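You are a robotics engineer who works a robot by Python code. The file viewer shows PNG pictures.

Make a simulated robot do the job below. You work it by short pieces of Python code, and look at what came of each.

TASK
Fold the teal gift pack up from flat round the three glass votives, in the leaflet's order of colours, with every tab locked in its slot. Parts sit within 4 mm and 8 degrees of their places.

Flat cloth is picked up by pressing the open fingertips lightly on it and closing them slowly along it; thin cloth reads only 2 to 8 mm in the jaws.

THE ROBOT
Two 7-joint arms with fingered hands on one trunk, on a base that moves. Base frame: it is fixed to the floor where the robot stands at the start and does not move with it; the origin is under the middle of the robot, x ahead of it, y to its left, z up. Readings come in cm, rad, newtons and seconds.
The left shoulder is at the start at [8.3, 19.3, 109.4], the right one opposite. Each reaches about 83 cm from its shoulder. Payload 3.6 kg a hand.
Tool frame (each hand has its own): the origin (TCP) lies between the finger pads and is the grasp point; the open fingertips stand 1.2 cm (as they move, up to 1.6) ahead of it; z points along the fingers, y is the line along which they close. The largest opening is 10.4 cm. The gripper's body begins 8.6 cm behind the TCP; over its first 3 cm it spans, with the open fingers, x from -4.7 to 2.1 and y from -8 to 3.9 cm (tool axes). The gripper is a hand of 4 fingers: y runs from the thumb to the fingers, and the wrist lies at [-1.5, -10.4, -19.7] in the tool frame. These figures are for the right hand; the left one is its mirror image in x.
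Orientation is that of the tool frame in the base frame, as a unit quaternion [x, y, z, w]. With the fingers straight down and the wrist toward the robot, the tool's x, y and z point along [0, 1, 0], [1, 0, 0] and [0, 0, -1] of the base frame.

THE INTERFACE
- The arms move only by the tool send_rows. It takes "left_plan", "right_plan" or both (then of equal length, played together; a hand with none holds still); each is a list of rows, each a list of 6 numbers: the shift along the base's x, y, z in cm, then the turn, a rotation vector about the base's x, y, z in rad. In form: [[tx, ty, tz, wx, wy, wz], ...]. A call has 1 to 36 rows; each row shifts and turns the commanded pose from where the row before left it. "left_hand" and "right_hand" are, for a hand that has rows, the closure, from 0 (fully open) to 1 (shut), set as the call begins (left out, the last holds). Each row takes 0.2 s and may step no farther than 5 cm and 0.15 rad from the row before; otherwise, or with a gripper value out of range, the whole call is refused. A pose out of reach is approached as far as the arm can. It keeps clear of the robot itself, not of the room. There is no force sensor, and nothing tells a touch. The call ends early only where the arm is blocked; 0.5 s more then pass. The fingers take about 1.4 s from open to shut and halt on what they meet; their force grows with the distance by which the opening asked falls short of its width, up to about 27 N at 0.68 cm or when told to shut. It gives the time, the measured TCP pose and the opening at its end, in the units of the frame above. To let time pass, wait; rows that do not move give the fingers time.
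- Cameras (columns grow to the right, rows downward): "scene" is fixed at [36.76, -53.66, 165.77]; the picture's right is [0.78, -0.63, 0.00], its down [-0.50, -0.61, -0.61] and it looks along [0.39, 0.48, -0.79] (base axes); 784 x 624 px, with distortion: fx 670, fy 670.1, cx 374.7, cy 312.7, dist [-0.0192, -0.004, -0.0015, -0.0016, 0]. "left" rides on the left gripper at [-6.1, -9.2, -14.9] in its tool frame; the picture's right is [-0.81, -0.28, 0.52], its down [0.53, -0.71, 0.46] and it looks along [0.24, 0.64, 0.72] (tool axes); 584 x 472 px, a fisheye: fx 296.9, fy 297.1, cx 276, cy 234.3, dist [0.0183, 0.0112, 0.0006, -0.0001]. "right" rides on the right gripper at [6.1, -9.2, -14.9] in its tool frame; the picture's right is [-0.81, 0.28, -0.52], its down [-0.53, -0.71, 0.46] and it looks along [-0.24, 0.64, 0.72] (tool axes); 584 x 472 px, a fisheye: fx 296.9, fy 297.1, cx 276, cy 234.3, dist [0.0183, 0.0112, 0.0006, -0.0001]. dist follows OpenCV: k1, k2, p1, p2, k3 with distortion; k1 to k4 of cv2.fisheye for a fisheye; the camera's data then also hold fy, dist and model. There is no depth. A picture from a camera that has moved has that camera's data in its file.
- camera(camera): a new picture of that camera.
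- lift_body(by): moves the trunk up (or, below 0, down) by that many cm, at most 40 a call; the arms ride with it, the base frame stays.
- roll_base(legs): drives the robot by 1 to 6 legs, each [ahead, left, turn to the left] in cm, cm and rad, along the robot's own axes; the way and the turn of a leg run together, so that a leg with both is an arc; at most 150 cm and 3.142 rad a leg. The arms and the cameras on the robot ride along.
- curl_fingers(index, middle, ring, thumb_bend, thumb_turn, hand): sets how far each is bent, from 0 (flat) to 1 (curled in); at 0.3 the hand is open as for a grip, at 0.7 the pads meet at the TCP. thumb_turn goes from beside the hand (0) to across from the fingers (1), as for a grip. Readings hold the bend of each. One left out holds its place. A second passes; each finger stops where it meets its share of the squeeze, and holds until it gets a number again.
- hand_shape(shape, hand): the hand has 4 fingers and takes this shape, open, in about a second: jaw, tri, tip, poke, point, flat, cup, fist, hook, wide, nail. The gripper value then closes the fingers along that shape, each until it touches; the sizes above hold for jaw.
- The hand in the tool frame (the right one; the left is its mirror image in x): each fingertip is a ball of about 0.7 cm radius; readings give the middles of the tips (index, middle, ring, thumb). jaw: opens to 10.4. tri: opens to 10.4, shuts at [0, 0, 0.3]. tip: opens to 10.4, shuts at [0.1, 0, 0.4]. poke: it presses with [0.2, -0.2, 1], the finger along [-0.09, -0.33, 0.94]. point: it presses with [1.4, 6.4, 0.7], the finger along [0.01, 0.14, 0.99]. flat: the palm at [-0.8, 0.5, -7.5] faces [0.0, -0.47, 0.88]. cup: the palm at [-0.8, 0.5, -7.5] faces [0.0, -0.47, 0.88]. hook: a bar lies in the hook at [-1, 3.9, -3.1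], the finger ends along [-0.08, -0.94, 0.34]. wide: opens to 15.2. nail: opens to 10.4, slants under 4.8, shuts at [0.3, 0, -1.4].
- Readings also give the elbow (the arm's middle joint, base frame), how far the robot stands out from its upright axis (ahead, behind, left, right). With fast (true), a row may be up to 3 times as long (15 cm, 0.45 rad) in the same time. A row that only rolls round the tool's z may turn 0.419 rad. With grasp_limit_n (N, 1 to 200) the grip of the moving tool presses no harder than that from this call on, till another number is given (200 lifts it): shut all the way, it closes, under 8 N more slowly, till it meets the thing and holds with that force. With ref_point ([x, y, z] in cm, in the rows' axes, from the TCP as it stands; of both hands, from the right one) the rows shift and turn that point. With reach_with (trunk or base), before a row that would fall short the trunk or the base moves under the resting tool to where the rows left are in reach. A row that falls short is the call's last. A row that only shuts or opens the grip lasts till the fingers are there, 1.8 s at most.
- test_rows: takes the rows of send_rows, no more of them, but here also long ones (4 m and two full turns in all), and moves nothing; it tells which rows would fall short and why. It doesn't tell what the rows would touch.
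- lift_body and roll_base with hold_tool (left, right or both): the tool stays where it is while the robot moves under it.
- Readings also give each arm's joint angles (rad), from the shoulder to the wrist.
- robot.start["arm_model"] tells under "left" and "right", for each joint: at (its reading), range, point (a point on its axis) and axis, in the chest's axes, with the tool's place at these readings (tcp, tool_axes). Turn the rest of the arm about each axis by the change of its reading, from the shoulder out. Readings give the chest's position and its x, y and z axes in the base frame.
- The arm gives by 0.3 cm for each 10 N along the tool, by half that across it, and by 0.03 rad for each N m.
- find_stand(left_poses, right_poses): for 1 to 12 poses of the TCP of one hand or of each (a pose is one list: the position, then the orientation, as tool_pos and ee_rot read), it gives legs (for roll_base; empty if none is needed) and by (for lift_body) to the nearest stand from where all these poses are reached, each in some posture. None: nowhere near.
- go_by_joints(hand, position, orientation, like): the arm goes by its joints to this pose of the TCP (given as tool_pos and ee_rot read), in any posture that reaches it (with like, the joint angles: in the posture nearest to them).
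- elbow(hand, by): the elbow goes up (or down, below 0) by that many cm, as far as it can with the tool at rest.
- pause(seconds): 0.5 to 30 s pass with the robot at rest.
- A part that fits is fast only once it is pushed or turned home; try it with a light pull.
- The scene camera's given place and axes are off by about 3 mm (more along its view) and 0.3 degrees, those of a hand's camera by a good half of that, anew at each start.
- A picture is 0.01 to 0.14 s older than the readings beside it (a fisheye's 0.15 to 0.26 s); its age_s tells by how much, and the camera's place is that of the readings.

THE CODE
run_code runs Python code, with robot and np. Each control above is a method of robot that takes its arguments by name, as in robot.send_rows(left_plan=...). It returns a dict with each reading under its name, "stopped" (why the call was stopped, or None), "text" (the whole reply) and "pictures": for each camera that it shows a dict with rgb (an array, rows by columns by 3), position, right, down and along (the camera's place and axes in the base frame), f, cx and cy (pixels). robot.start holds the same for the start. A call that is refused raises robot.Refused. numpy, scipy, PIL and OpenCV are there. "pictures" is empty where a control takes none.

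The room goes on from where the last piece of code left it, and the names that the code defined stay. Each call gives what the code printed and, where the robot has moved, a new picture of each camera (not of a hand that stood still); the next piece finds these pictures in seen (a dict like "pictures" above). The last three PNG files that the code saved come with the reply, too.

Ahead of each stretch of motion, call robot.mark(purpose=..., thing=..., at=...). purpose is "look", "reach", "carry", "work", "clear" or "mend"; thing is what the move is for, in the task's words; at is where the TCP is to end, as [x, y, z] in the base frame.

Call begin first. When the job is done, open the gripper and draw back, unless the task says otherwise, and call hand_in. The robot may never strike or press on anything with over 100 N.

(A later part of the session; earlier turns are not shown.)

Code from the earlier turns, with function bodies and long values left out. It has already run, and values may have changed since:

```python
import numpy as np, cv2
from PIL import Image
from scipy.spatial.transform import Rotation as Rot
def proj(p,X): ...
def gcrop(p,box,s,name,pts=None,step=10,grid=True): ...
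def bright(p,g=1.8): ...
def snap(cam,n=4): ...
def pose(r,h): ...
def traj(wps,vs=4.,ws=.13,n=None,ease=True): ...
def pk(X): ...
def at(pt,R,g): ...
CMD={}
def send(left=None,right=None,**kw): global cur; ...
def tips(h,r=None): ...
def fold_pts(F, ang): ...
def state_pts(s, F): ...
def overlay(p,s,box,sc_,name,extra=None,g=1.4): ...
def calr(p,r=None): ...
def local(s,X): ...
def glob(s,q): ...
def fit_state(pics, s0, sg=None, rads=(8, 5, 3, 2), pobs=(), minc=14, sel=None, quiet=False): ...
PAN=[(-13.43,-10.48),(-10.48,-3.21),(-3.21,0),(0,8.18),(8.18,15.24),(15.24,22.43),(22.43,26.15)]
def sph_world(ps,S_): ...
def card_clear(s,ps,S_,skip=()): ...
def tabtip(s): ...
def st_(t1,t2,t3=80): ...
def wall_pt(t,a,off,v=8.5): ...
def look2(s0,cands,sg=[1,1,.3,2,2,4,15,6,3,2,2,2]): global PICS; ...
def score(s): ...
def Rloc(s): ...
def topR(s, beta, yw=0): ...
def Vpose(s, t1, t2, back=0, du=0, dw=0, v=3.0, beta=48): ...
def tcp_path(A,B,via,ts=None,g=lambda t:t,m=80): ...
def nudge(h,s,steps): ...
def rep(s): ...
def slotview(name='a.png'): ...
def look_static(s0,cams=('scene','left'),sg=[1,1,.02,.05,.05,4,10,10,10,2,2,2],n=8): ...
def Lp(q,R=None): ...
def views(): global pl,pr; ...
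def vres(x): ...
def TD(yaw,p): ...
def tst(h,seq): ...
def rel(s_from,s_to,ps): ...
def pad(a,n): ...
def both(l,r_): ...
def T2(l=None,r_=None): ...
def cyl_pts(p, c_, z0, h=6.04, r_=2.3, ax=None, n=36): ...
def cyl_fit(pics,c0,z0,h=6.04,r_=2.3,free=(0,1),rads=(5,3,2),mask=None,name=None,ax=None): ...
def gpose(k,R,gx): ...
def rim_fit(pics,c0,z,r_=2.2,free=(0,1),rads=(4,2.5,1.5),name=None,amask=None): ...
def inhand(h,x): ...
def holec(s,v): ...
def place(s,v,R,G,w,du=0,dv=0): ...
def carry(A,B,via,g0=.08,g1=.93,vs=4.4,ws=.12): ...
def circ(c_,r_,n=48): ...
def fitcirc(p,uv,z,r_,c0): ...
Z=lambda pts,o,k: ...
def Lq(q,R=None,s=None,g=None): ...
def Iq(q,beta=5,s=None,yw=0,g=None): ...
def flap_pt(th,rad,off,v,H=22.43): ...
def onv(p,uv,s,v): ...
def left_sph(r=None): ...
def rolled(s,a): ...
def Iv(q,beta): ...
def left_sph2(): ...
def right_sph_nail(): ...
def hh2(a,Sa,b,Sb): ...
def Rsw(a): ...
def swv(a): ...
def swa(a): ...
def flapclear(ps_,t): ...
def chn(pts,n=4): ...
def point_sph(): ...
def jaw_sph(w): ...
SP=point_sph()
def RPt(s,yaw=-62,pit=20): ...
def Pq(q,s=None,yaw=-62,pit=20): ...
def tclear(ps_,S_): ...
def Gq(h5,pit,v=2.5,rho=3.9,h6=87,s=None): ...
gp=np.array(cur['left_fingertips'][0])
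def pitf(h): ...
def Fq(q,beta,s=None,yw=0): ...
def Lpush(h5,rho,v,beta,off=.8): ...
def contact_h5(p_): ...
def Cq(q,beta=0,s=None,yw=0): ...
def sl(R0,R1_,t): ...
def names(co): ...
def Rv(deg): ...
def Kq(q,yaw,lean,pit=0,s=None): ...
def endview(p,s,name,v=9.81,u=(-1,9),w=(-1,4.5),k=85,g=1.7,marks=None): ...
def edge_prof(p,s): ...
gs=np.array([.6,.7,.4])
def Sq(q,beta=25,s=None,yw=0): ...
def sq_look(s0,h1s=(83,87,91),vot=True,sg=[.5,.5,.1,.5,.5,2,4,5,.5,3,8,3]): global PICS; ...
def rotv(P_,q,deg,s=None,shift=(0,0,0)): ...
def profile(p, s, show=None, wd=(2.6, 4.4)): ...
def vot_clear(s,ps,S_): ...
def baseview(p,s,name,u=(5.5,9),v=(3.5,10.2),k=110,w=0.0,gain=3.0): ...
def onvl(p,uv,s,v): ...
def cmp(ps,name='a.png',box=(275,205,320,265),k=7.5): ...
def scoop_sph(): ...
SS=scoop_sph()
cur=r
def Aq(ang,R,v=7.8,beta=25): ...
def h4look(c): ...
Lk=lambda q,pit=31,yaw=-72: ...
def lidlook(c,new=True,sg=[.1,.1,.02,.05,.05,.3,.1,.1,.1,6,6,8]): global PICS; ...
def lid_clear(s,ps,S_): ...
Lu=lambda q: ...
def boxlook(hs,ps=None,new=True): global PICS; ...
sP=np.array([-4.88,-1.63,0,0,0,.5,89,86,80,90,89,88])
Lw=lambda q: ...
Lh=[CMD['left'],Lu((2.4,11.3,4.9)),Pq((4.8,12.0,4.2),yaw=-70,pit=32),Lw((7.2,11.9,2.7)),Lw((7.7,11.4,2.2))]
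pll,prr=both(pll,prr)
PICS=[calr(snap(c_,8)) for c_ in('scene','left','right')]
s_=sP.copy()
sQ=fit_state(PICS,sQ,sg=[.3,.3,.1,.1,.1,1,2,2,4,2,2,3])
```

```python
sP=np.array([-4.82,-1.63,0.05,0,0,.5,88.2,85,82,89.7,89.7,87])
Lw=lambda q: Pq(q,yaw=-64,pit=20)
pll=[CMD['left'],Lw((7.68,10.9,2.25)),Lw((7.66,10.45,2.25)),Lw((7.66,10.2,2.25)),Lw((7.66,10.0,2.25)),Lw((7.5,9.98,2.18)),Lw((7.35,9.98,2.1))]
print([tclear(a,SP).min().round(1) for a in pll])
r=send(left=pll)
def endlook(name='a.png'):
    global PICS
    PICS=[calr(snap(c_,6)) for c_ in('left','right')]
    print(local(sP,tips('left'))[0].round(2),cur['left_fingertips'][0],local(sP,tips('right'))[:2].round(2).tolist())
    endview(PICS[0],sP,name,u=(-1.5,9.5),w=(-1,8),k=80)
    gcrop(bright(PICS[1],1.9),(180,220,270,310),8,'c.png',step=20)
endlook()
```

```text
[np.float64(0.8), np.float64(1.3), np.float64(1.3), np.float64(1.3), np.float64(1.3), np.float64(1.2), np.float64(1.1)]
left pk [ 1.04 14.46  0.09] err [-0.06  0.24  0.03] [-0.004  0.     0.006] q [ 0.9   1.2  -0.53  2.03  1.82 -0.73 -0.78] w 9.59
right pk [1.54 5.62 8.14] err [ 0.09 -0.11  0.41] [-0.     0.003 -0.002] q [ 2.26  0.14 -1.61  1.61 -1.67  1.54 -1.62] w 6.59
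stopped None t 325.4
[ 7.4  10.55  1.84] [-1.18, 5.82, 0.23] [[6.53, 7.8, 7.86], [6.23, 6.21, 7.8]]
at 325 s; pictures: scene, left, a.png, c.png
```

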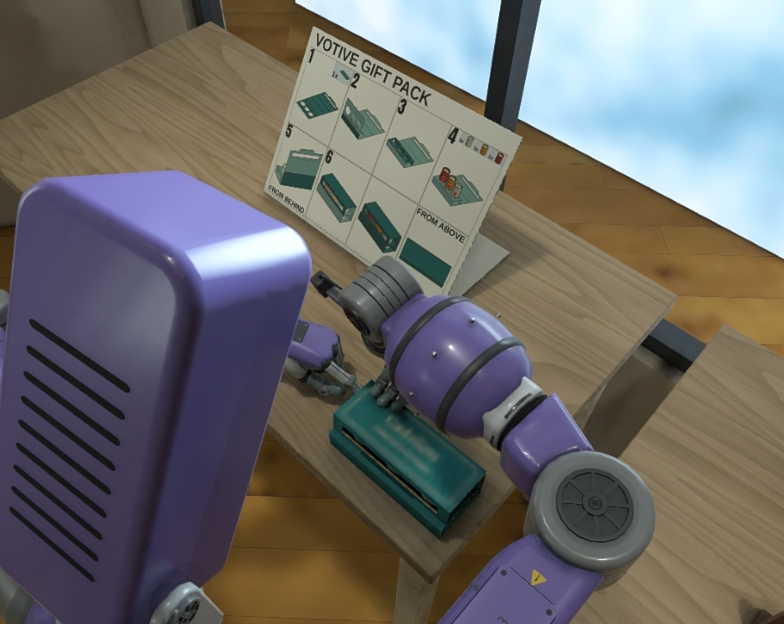

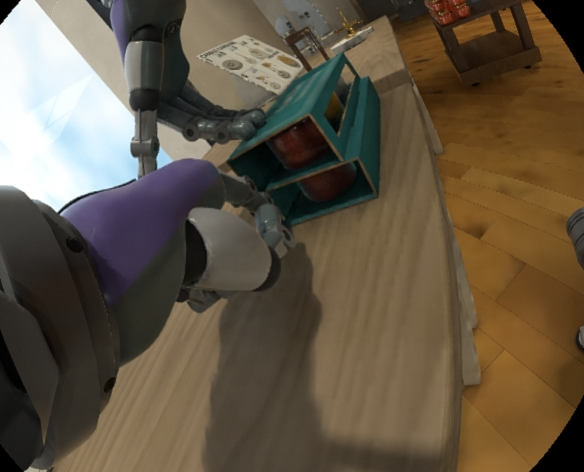

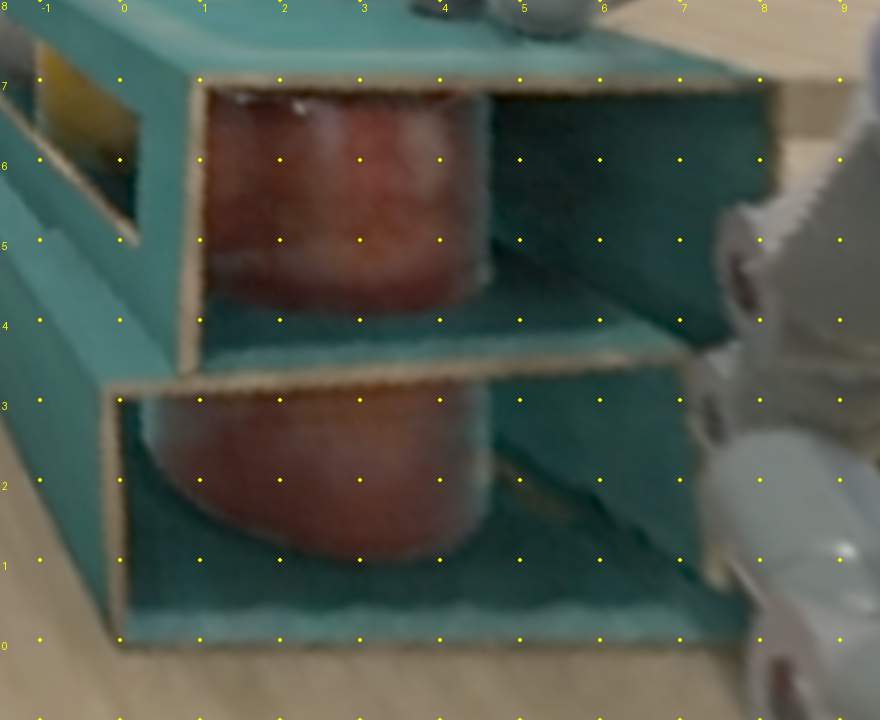

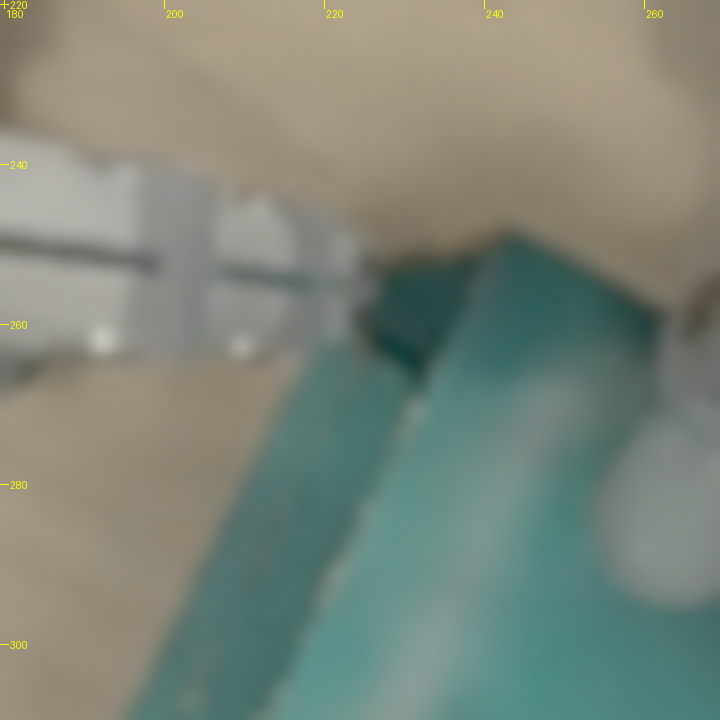

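```python
r=send(left=nudge('left',sP,[(-.13,0,-.04),(-.26,0,-.08),(-.36,0,-.12)]))
endlook()
```

```text
left pk [ 0.75 14.34  0.11] err [0.01 0.11 0.17] [-0.004  0.     0.006] q [ 0.89  1.22 -0.53  2.04  1.81 -0.72 -0.77] w 0.0
right pk [1.59 5.58 8.08] err [ 0.14 -0.15  0.35] [-0.001 -0.001 -0.002] q [ 2.26  0.14 -1.61  1.61 -1.67  1.54 -1.62] w 6.56
stopped None t 326.5
[7.03 9.98 2.35] [-1.46, 6.34, -0.11] [[6.57, 7.76, 7.8], [6.28, 6.17, 7.75]]
at 326 s; pictures: scene, left, a.png, c.png
```

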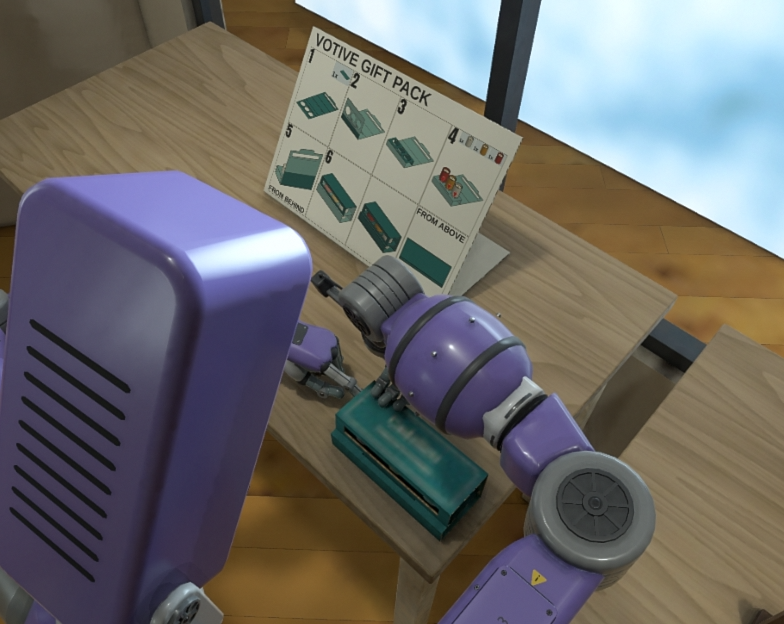

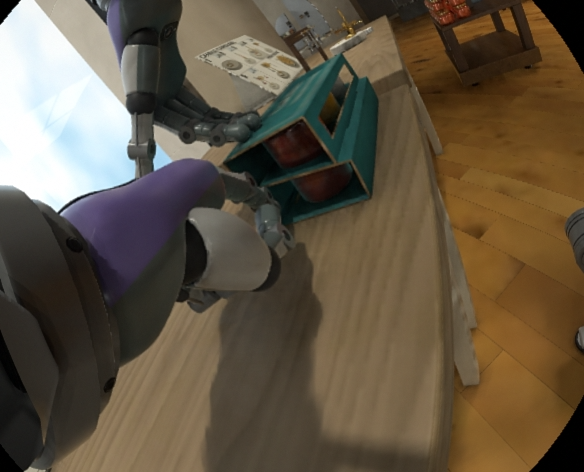

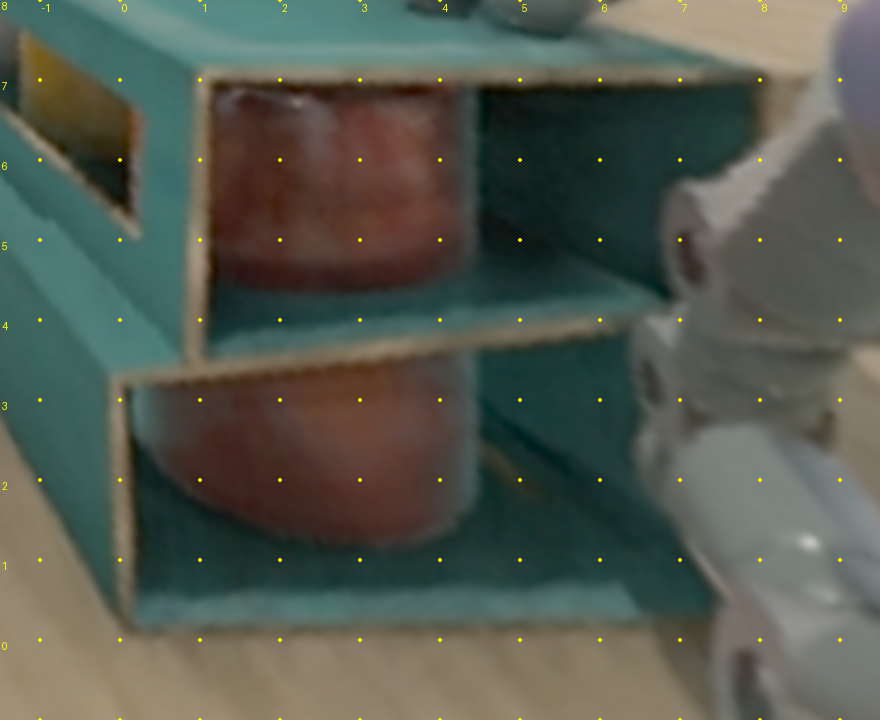

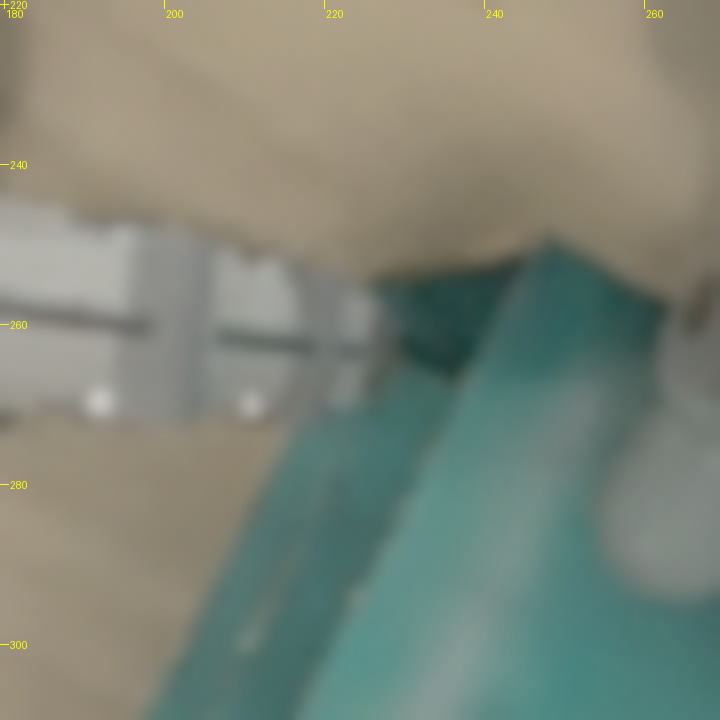

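```python
PICS=[calr(snap(c_,6)) for c_ in('scene','left','right')]
s_=sP.copy(); s_[1]-=.3; s_[2]=.1
sQ=fit_state(PICS,s_,sg=[.3,.3,.05,.1,.1,1,2,2,4,2,2,3]); sQ=fit_state(PICS,sQ,sg=[.3,.3,.05,.1,.1,1,2,2,4,2,2,3])
sP=sQ.copy(); sP[2:5]=[.05,0,0]
def Ru(d): return Rot.from_rotvec([np.radians(d),0,0]).as_matrix()
gl_=np.array([-1.42,6.36,-.05])
def Ls(q,yaw=-10,lean=30,pit=0): return at(glob(sP,q),Rloc(sP)@Ru(-lean)@TD(yaw,pit),gl_)
print((Ru(-30)@TD(-10,0))[:,2])
SP2=SP.copy(); SP2[37:45]=np.array(chn([(-1.2,-2.8,-4.6,1.3),(-1.7,.3,-2.4,1.0),(-1.77,3.03,-2.66,.8)]))[:8]
for yaw_ in (0,-10,-20):
    for lean in (25,32,40):
        P_=Ls((7.4,10.35,1.5),yaw_,lean); X,rr=sph_world(P_,SP2); q_=local(sP,X)
        print(yaw_,lean,'end clr (no tip)',(q_[:,1]-rr-9.81)[(q_[:,2]-rr<7.1)&(q_[:,0]+rr>0)&(np.arange(len(rr))<53)].min().round(2),'table',tclear(P_,SP2)[:53].min().round(1),'hh',hh2(CMD['right'],SS,P_,SP2),'cam',q_[2].round(0),end=' ')
        T2(traj([CMD['left'],Ls((7.5,12,3),yaw_,lean),P_]),None)
```

```text
[80, 93, 41] med 0.36 pos [-4.82 -1.8   0.07] rot [ 0.2  0.  -0.3] H [87.9 85.6 82.  89.8 90.  87. ]
[79, 90, 44] med 0.37 pos [-4.81 -1.8   0.07] rot [ 0.2  0.1 -0.3] H [ 87.5  86.  107.2  89.9  89.9  87.1]
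[ 0.    -0.5   -0.866]
0 25 end clr (no tip) 0.28 table 2.0 hh (2.8, 18, 48) cam [-8. 12. 17.] every row is in reach
0 32 end clr (no tip) 0.55 table 1.4 hh (3.3, 18, 48) cam [-8. 14. 17.] every row is in reach
0 40 end clr (no tip) 0.8 table 0.7 hh (3.8, 18, 50) cam [-8. 16. 16.] every row is in reach
-10 25 end clr (no tip) 0.46 table 1.7 hh (2.9, 18, 48) cam [-9. 15. 16.] every row is in reach
-10 32 end clr (no tip) 0.63 table 1.0 hh (3.4, 18, 50) cam [-9. 17. 15.] every row is in reach
-10 40 end clr (no tip) 0.82 table 0.2 hh (3.8, 18, 51) cam [-9. 18. 14.] every row is in reach
-20 25 end clr (no tip) 0.48 table 1.4 hh (3.0, 18, 48) cam [-9. 17. 15.] every row is in reach
-20 32 end clr (no tip) 0.66 table 0.6 hh (3.5, 18, 50) cam [-9. 19. 14.] every row is in reach
-20 40 end clr (no tip) 0.84 table -0.4 hh (3.9, 18, 51) cam [-9. 21. 12.] every row is in reach
at 326 s; pictures: scene
```

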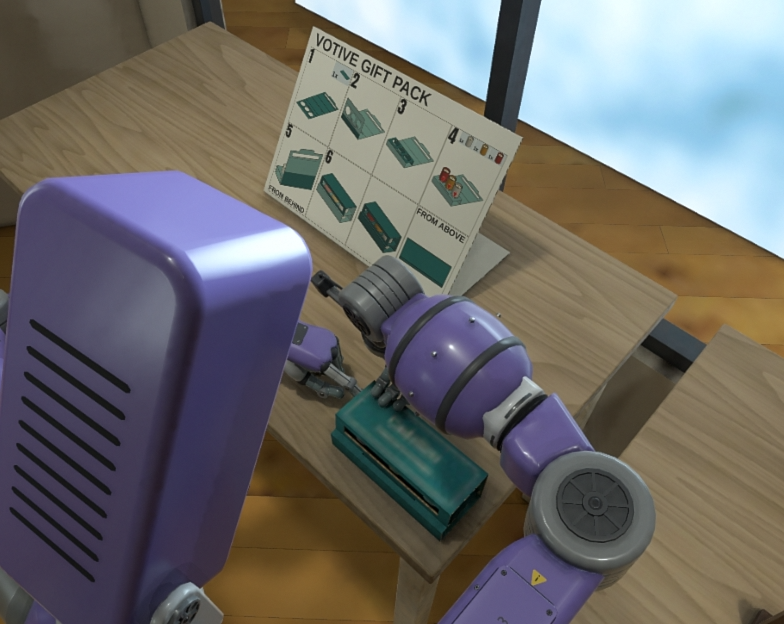

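```python
import inspect
endlook()
Image.fromarray(snap('scene',3)['rgb']).save('b.png')
print(pk(CMD['left'][0]),pk(pose(cur,'left')[0]),pk(CMD['right'][0]),pk(pose(cur,'right')[0]))
print(gl_,gp,gs)
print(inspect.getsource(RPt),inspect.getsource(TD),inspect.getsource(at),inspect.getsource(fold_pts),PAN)
```

```text
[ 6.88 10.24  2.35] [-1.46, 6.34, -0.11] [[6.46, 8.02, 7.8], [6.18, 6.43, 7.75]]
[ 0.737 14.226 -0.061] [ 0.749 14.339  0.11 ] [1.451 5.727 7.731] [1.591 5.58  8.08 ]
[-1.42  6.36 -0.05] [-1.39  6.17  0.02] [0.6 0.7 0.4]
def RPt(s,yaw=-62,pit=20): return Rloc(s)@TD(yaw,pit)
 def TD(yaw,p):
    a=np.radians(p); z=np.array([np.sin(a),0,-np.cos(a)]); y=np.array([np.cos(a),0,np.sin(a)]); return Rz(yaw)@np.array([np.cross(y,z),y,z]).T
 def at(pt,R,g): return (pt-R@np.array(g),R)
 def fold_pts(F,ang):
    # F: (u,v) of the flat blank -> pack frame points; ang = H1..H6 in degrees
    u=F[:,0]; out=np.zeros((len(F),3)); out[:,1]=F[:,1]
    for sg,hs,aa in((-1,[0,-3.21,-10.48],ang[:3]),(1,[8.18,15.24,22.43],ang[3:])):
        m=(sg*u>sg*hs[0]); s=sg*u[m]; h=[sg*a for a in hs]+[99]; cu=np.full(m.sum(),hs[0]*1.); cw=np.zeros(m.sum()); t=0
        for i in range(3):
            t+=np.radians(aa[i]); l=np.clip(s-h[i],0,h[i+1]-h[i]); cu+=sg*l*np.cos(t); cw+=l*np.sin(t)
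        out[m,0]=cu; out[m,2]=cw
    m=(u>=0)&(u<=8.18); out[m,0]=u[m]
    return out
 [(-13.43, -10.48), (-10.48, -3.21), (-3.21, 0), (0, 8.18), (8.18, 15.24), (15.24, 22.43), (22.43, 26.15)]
at 326 s; pictures: a.png, c.png, b.png
```

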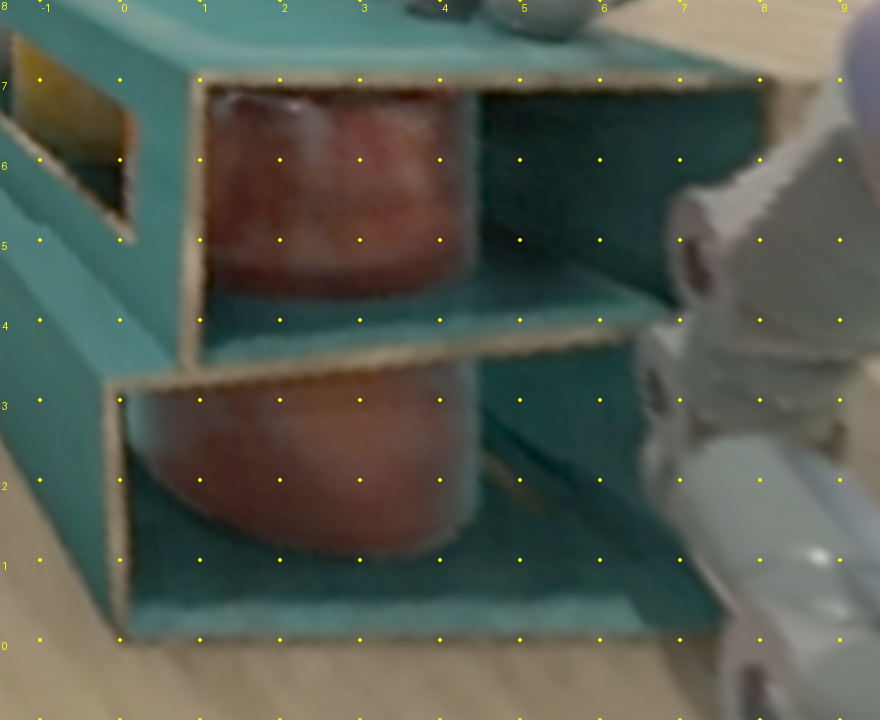

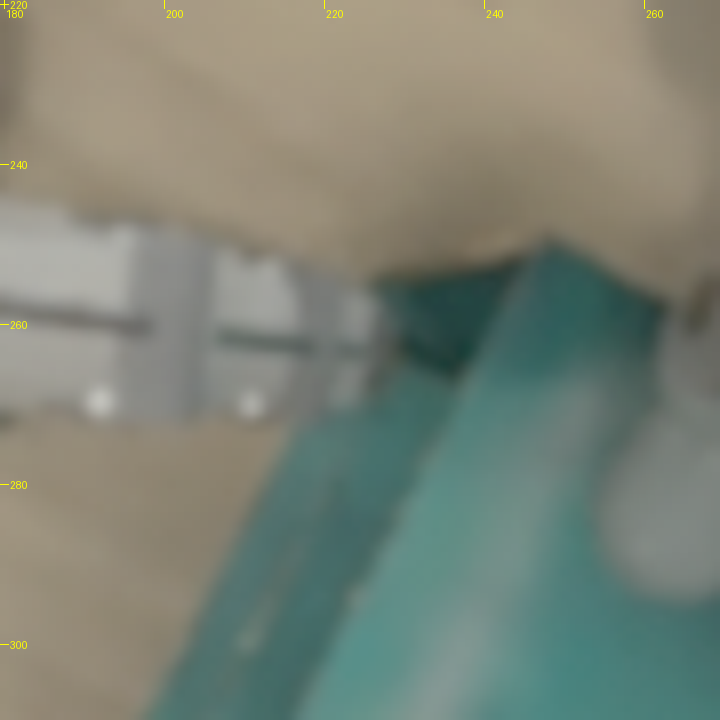

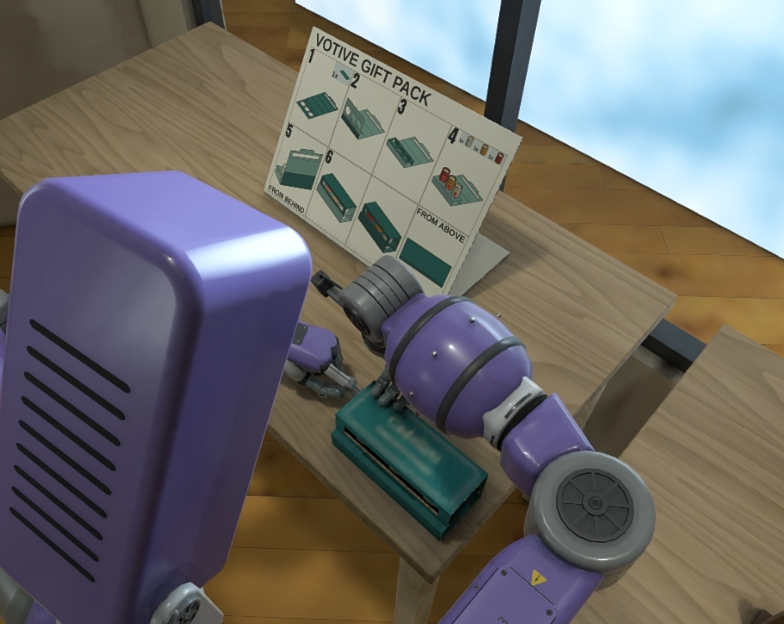

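```python
l=traj([CMD['left'],Pq((7.2,11.3,2.5),yaw=-58,pit=17),Ls((7.7,11.2,2.6),-10,32)],vs=2,ws=.12)
print(len(l)); T2(l)
for ps in l:
    print(card_clear(sP,ps,SP2), local(sP,ps[0]+ps[1]@gl_).round(2))
```

```text
12
every row is in reach
(-0.4, 56) [ 6.89 10.09  2.11]
(0.4, 56) [ 7.14 10.89  2.53]
(0.9, 56) [ 7.42 11.34  2.78]
(1.2, 56) [ 7.64 11.66  2.98]
(1.4, 56) [ 7.84 11.98  3.11]
(1.7, 56) [ 7.99 12.24  3.17]
(1.8, 56) [ 8.09 12.4   3.17]
(1.8, 56) [ 8.12 12.43  3.12]
(1.7, 56) [ 8.07 12.27  3.  ]
(1.3, 56) [ 7.94 11.89  2.83]
(0.9, 56) [ 7.79 11.47  2.68]
(0.7, 56) [ 7.7 11.2  2.6]
at 326 s; pictures: scene
```

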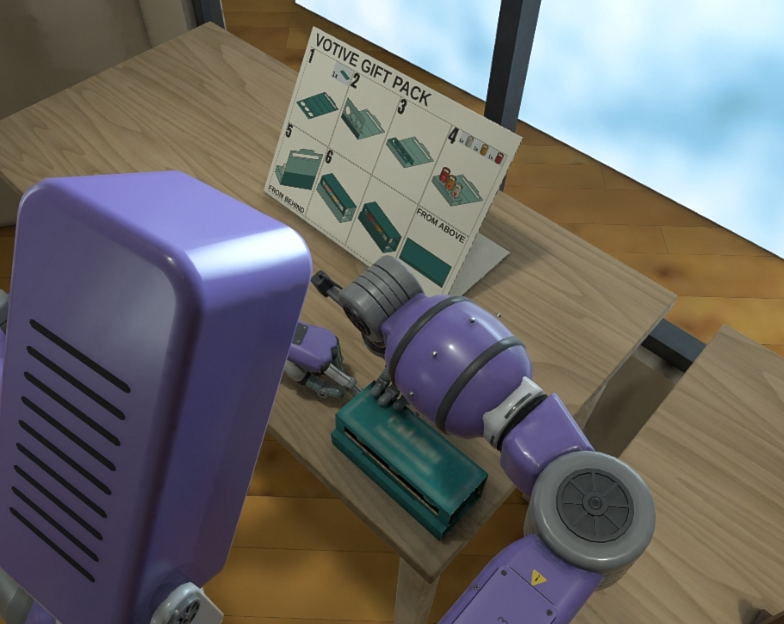

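```python
for ps in l:
    print(tclear(ps,SP2), hh2(ps,SP2,pose(cur,'right'),SS))
print(SP2.shape,SS.shape)
```

```text
[ 9.543  7.537  8.816  5.928  5.307  5.307  4.779  4.779 11.121  6.989  5.668  4.347  3.026  3.026  2.826  2.625  2.425  2.425  3.098  3.772  4.446
  6.989  5.668  4.347  3.026  3.026  2.826  2.625  2.425  2.425  3.098  3.772  4.446  6.759  5.178  3.598  2.017  2.153  1.918  1.682  1.446  1.446
  1.906  2.365  2.824  7.041  6.31   5.578  4.847  4.847  4.227  3.607  2.987  2.987  2.505  2.024  1.543] (2.7, 48, 18)
[10.686  8.532  9.942  6.768  5.987  5.988  5.391  5.393 12.301  7.617  6.28   4.944  3.607  3.607  3.434  3.261  3.087  3.087  3.771  4.455  5.14
  7.616  6.279  4.943  3.606  3.606  3.433  3.26   3.086  3.086  3.771  4.455  5.139  7.574  5.976  4.378  2.781  2.905  2.63   2.355  2.08   2.08
  2.513  2.945  3.378  7.661  6.885  6.109  5.332  5.332  4.699  4.066  3.433  3.433  2.945  2.456  1.968] (3.1, 50, 18)
[11.185  8.956 10.81   7.118  6.194  6.326  5.553  5.703 13.095  7.867  6.523  5.18   3.836  3.836  3.678  3.52   3.362  3.362  4.051  4.74   5.429
  7.798  6.455  5.111  3.768  3.768  3.609  3.451  3.293  3.293  3.982  4.671  5.36   7.979  6.387  4.795  3.203  3.321  3.032  2.743  2.454  2.454
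  2.872  3.29   3.708  7.982  7.189  6.396  5.603  5.603  4.965  4.327  3.689  3.689  3.198  2.706  2.215] (3.3, 50, 18)
[11.135  8.918 11.355  7.105  6.091  6.434  5.44   5.827 13.482  7.875  6.538  5.201  3.864  3.864  3.708  3.552  3.396  3.396  4.081  4.767  5.453
  7.698  6.361  5.024  3.687  3.687  3.531  3.375  3.219  3.219  3.904  4.59   5.276  8.077  6.514  4.951  3.388  3.505  3.228  2.951  2.674  2.674
  3.091  3.508  3.925  8.112  7.333  6.554  5.775  5.775  5.143  4.51   3.877  3.877  3.388  2.9    2.411] (3.6, 51, 18)
[11.082  8.866 11.884  7.064  5.945  6.496  5.276  5.897 13.881  7.827  6.5    5.173  3.846  3.846  3.698  3.549  3.401  3.401  4.082  4.764  5.446
  7.543  6.216  4.889  3.562  3.562  3.413  3.265  3.116  3.116  3.798  4.48   5.161  8.147  6.618  5.089  3.56   3.673  3.403  3.133  2.863  2.863
  3.272  3.682  4.091  8.182  7.413  6.644  5.875  5.875  5.248  4.622  3.995  3.995  3.51   3.026  2.541] (3.9, 51, 18)
[11.031  8.805 12.395  7.001  5.761  6.514  5.066  5.916 14.288  7.727  6.413  5.099  3.786  3.786  3.65   3.515  3.38   3.38   4.056  4.733  5.409
  7.338  6.024  4.711  3.397  3.397  3.262  3.126  2.991  2.991  3.667  4.344  5.02   8.19   6.7    5.209  3.719  3.825  3.557  3.288  3.02   3.02
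  3.415  3.811  4.206  8.194  7.43   6.667  5.903  5.903  5.283  4.664  4.045  4.045  3.565  3.085  2.606] (4.2, 52, 18)
[11.005  8.737 12.886  6.918  5.543  6.492  4.816  5.886 14.699  7.577  6.28   4.983  3.686  3.686  3.57   3.453  3.337  3.337  4.007  4.677  5.347
  7.088  5.791  4.494  3.197  3.197  3.08   2.964  2.847  2.847  3.517  4.187  4.857  8.209  6.761  5.314  3.866  3.963  3.691  3.419  3.147  3.147
  3.522  3.897  4.273  8.151  7.388  6.626  5.863  5.863  5.251  4.64   4.028  4.028  3.555  3.082  2.608] (4.4, 52, 18)
[11.023  8.667 13.355  6.819  5.297  6.431  4.53   5.811 15.112  7.384  6.107  4.829  3.552  3.552  3.46   3.367  3.275  3.275  3.937  4.599  5.262
  6.799  5.521  4.244  2.967  2.967  2.874  2.782  2.689  2.689  3.352  4.014  4.677  8.206  6.805  5.404  4.003  4.089  3.807  3.526  3.245  3.245
  3.594  3.943  4.293  8.057  7.29   6.524  5.758  5.758  5.155  4.552  3.949  3.949  3.483  3.017  2.551] (4.5, 52, 18)
[11.09   8.597 13.802  6.709  5.028  6.336  4.217  5.693 15.525  7.151  5.896  4.641  3.387  3.387  3.323  3.26   3.196  3.196  3.85   4.505  5.159
  6.476  5.221  3.967  2.712  2.712  2.648  2.585  2.522  2.522  3.176  3.83   4.484  8.185  6.833  5.482  4.13   4.202  3.907  3.611  3.316  3.316
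  3.633  3.95   4.268  7.914  7.14   6.365  5.591  5.591  4.997  4.403  3.809  3.809  3.352  2.894  2.437] (4.5, 52, 18)
[11.21   8.532 14.227  6.59   4.742  6.209  3.88   5.536 15.937  6.884  5.654  4.425  3.195  3.195  3.165  3.135  3.106  3.106  3.75   4.395  5.04
  6.127  4.897  3.667  2.438  2.438  2.408  2.378  2.348  2.348  2.993  3.638  4.283  8.147  6.847  5.548  4.248  4.304  3.99   3.675  3.361  3.361
  3.641  3.921  4.201  7.728  6.941  6.154  5.367  5.367  4.783  4.199  3.614  3.614  3.166  2.718  2.269] (4.3, 52, 18)
[11.329  8.502 14.511  6.503  4.534  6.104  3.634  5.406 16.225  6.679  5.469  4.258  3.047  3.047  3.043  3.04   3.036  3.036  3.674  4.312  4.95
  5.869  4.658  3.448  2.237  2.237  2.233  2.23   2.226  2.226  2.864  3.502  4.14   8.112  6.85   5.588  4.326  4.37   4.039  3.708  3.377  3.377
  3.629  3.88   4.131  7.573  6.775  5.977  5.179  5.179  4.602  4.024  3.447  3.447  3.006  2.564  2.123] (4.0, 51, 18)
[11.399  8.498 14.649  6.459  4.429  6.046  3.509  5.335 16.369  6.572  5.371  4.171  2.97   2.97   2.98   2.99   3.     3.     3.634  4.269  4.903
  5.737  4.536  3.336  2.135  2.135  2.145  2.155  2.165  2.165  2.799  3.434  4.068  8.092  6.85   5.607  4.364  4.401  4.061  3.721  3.381  3.381
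  3.617  3.854  4.09   7.489  6.685  5.881  5.076  5.076  4.502  3.928  3.354  3.354  2.917  2.479  2.042] (3.8, 51, 18)
(57, 4) (55, 4)
at 326 s; pictures: none, as the robot has not moved
```

```python
r_=traj(nudge('right',sP,[(0,0,-.25)]),n=len(l)-1)
robot.mark(purpose='mend',thing='inner wall of the teal gift pack',at=l[-1][0].round(1).tolist())
send(left=l,right=r_)
PICS=[calr(snap(c_,6)) for c_ in('left','right')]
print(local(sP,tips('left'))[0].round(2),cur['left_fingertips'][0],local(sP,tips('right'))[:2].round(2).tolist())
Image.fromarray(bright(PICS[0],1.7)['rgb']).resize((1168,944),Image.BICUBIC).save('b.png')
endview(PICS[0],sP,'a.png',u=(-1.5,9.5),w=(-1,8),k=80);
```

```text
left pk [-3.26 11.32  1.26] err [-0.2  -0.17 -0.02] [-0.002 -0.002  0.004] q [ 0.72  1.34 -0.52  2.39  0.88 -0.63  1.07] w 0.0
right pk [1.66 5.58 8.1 ] err [ 0.21 -0.15  0.62] [-0.003 -0.003 -0.003] q [ 2.26  0.14 -1.61  1.61 -1.68  1.53 -1.62] w 6.59
stopped None t 329.2
[ 7.48 10.95  2.55] [-1.49, 6.34, 0.05] [[6.53, 7.98, 7.89], [6.2, 6.38, 7.82]]
at 329 s; pictures: scene, left, b.png, a.png
```

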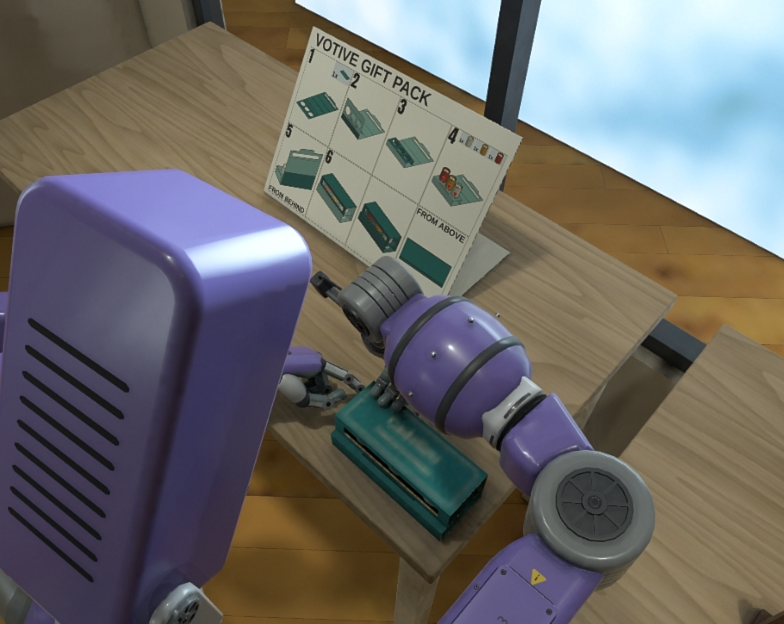

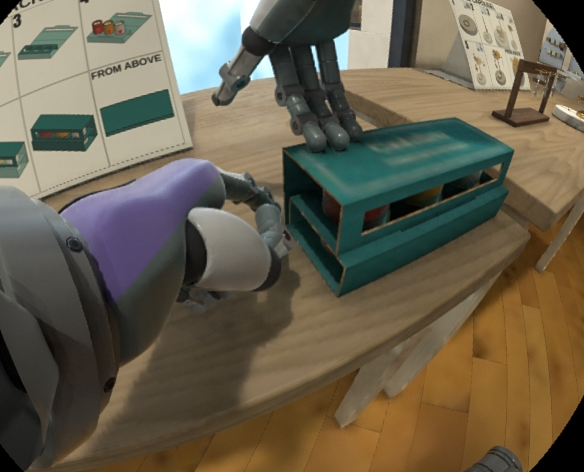

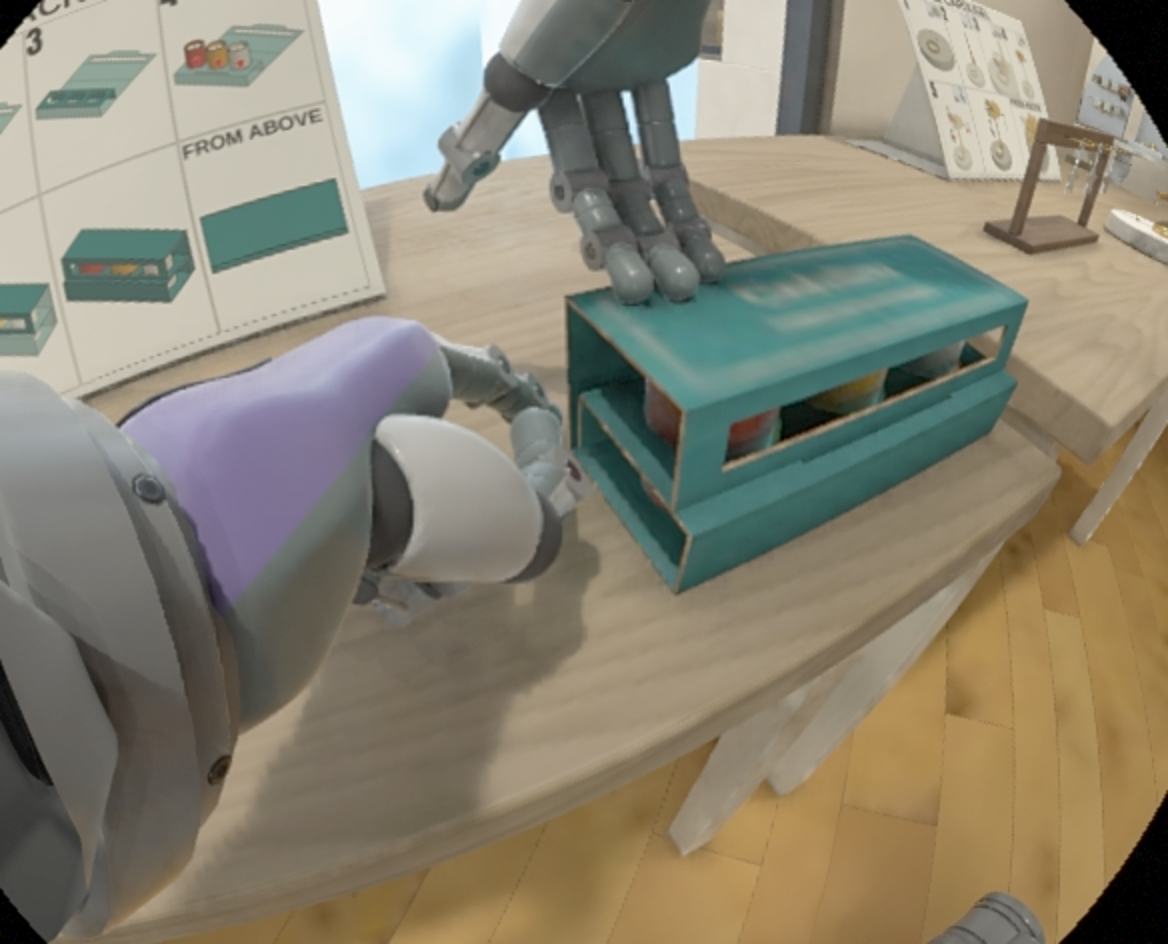

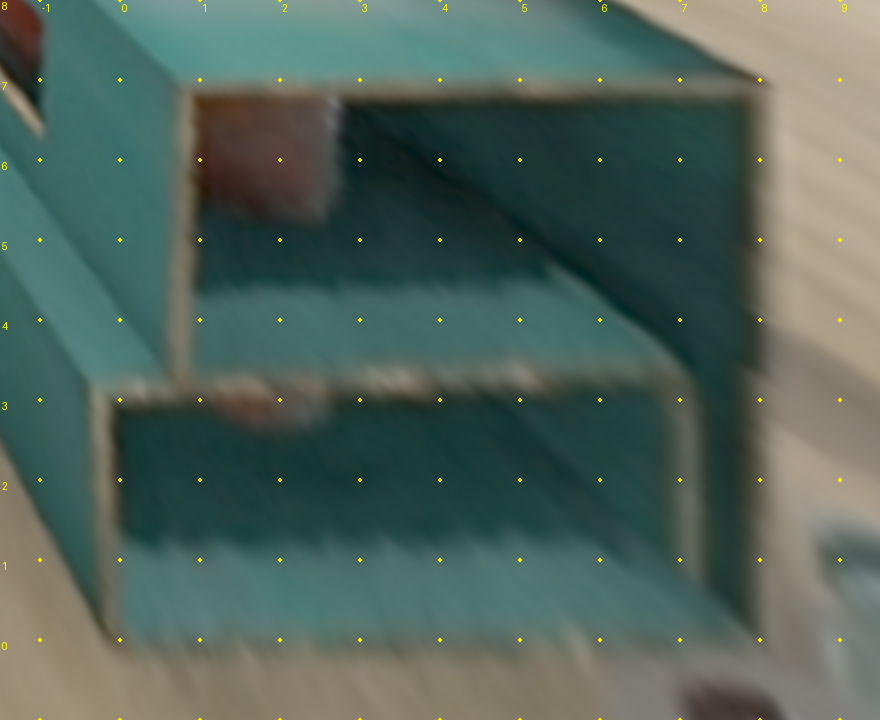

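```python
PICS=[calr(snap(c_,12)) for c_ in('scene','left','right')]
pL=PICS[1]
print('cam',local(sP,pL['position']).round(1))
s_=sP.copy(); s_[6:9]=[88,89,87]
s1=fit_state(PICS,s_,sg=[.5,.5,.03,.1,.1,2,3,3,8,3,3,4],quiet=True); print(s1.round(2))
uv=proj(pL,glob(sP,np.array([[7.3,9.6,1.]])))[0]; print(uv)
gcrop(bright(pL,2.6),(int(uv[0])-22,int(uv[1])-45,int(uv[0])+38,int(uv[1])+25),14,'b.png',step=10)
endview(pL,s1,'a.png',u=(3,9.5),w=(-1,5),k=140,g=2.6)
Image.fromarray(bright(PICS[2],1.7)['rgb']).resize((1168,944),Image.BICUBIC).save('c.png')
```

```text
cam [-8.9 17.5 16.2]
[-4.93 -1.86 -0.02 -0.09 -0.   -0.29 88.67 88.34 87.   89.93 90.03 86.91]
[290.584 219.142]
at 329 s; pictures: b.png, a.png, c.png
```

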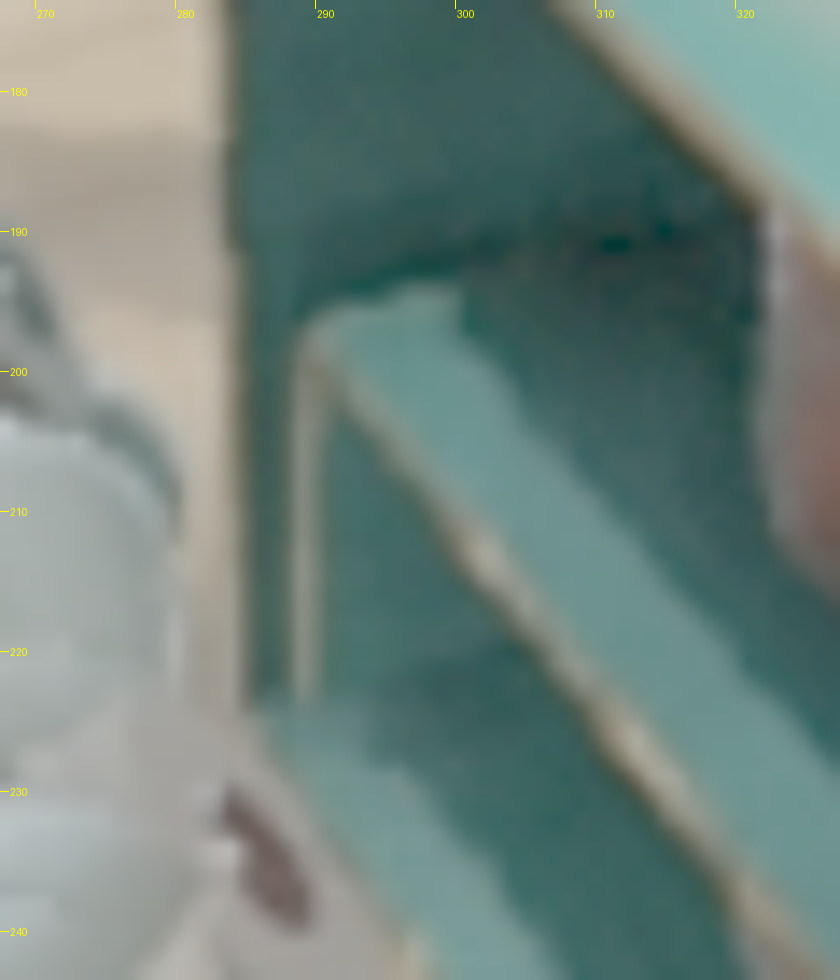

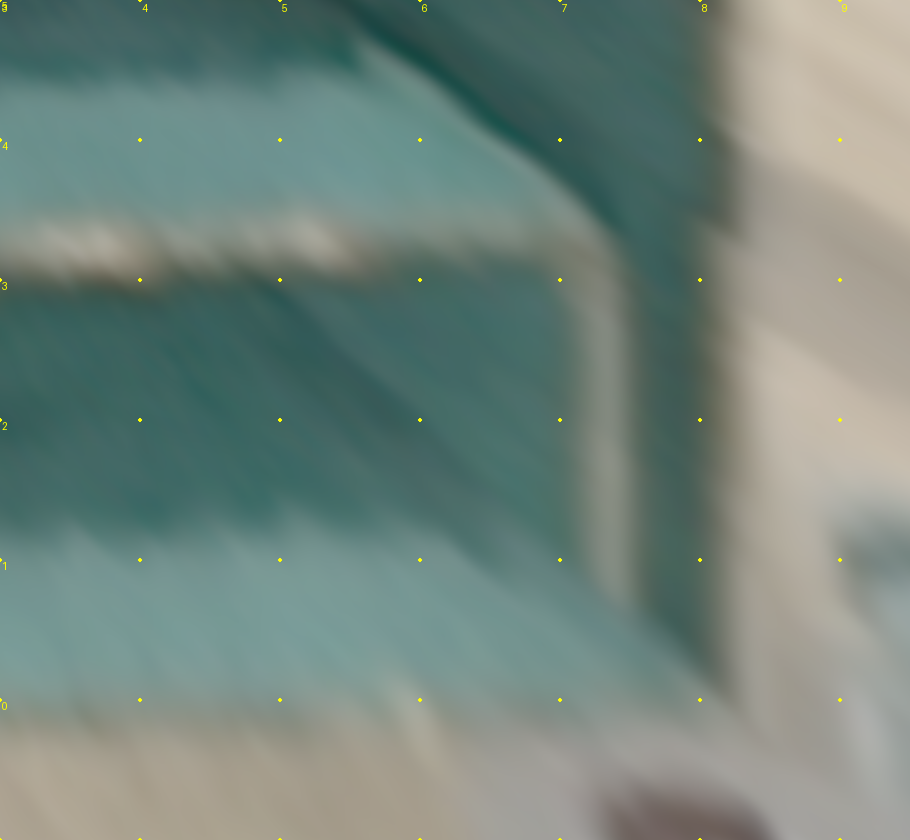

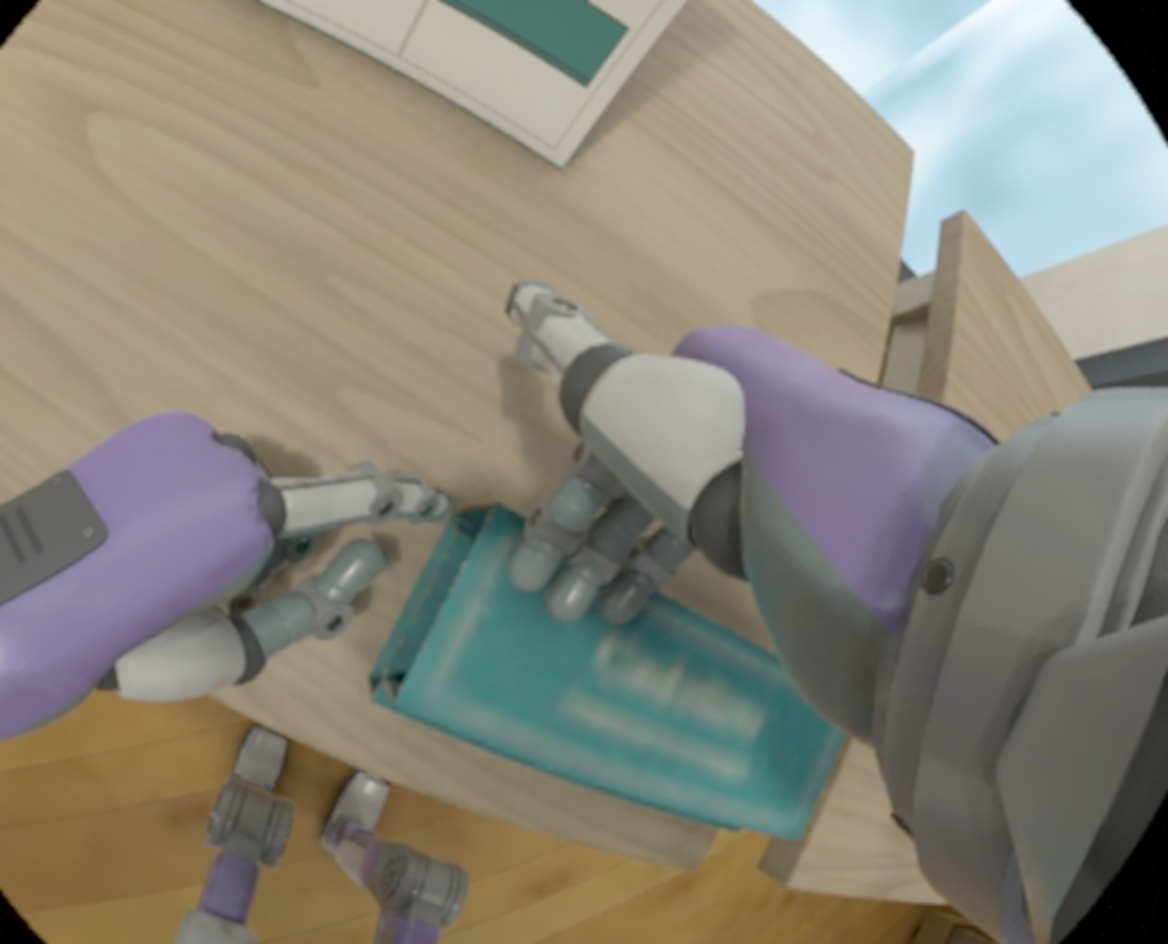

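```python
sP=s1.copy(); sP[3:5]=0; sP[8]=79
print(local(sP,tips('left'))[0].round(2), local(sP,CMD['left'][0]+CMD['left'][1]@gl_).round(2))
l=traj([CMD['left'],Ls((7.72,10.8,2.0),-10,32),Ls((7.72,10.1,1.95),-10,32)],vs=.35,ws=.05)
print(len(l),tclear(l[-1],SP2).min()); T2(l)
robot.mark(purpose='mend',thing='inner wall of the teal gift pack',at=l[-1][0].round(1).tolist())
send(left=l)
def sidelook():
    global PICS
    PICS=[calr(snap(c_,10)) for c_ in('left','right')]
    print('L',local(sP,tips('left'))[0].round(2),cur['left_fingertips'][0],'cmd',local(sP,CMD['left'][0]+CMD['left'][1]@gl_).round(2),'R',local(sP,tips('right'))[:2].round(2).tolist())
    endview(PICS[0],sP,'a.png',u=(-1,10),w=(-1,8),k=85,g=2.3)
    uv=proj(PICS[0],glob(sP,np.array([[7.3,9.6,1.]])))[0]
    gcrop(bright(PICS[0],2.4),(int(uv[0])-30,int(uv[1])-45,int(uv[0])+40,int(uv[1])+25),12,'b.png',step=10)
    uv=proj(PICS[1],glob(sP,np.array([[7.3,9.6,2.]])))[0]
    gcrop(bright(PICS[1],2.0),(int(uv[0])-35,int(uv[1])-30,int(uv[0])+35,int(uv[1])+40),11,'c.png',step=10)
sidelook()
```

```text
[ 7.59 11.01  2.61] [ 7.81 11.26  2.67]
8 1.3266044103297332
every row is in reach
left pk [-3.35 10.3   0.6 ] err [-0.18 -0.02  0.03] [-0.002 -0.007  0.007] q [ 0.72  1.28 -0.52  2.4   0.82 -0.67  1.09] w 9.59
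right pk [1.64 5.59 8.12] err [ 0.19 -0.13  0.64] [-0.003 -0.003 -0.003] q [ 2.26  0.14 -1.61  1.61 -1.68  1.53 -1.62] w 6.67
stopped None t 331.1
L [ 7.44 10.32  1.88] [-1.19, 6.22, -0.03] cmd [ 7.72 10.1   1.95] R [[6.6, 8.11, 7.93], [6.37, 6.53, 7.9]]
at 331 s; pictures: scene, left, a.png, b.png, c.png
```

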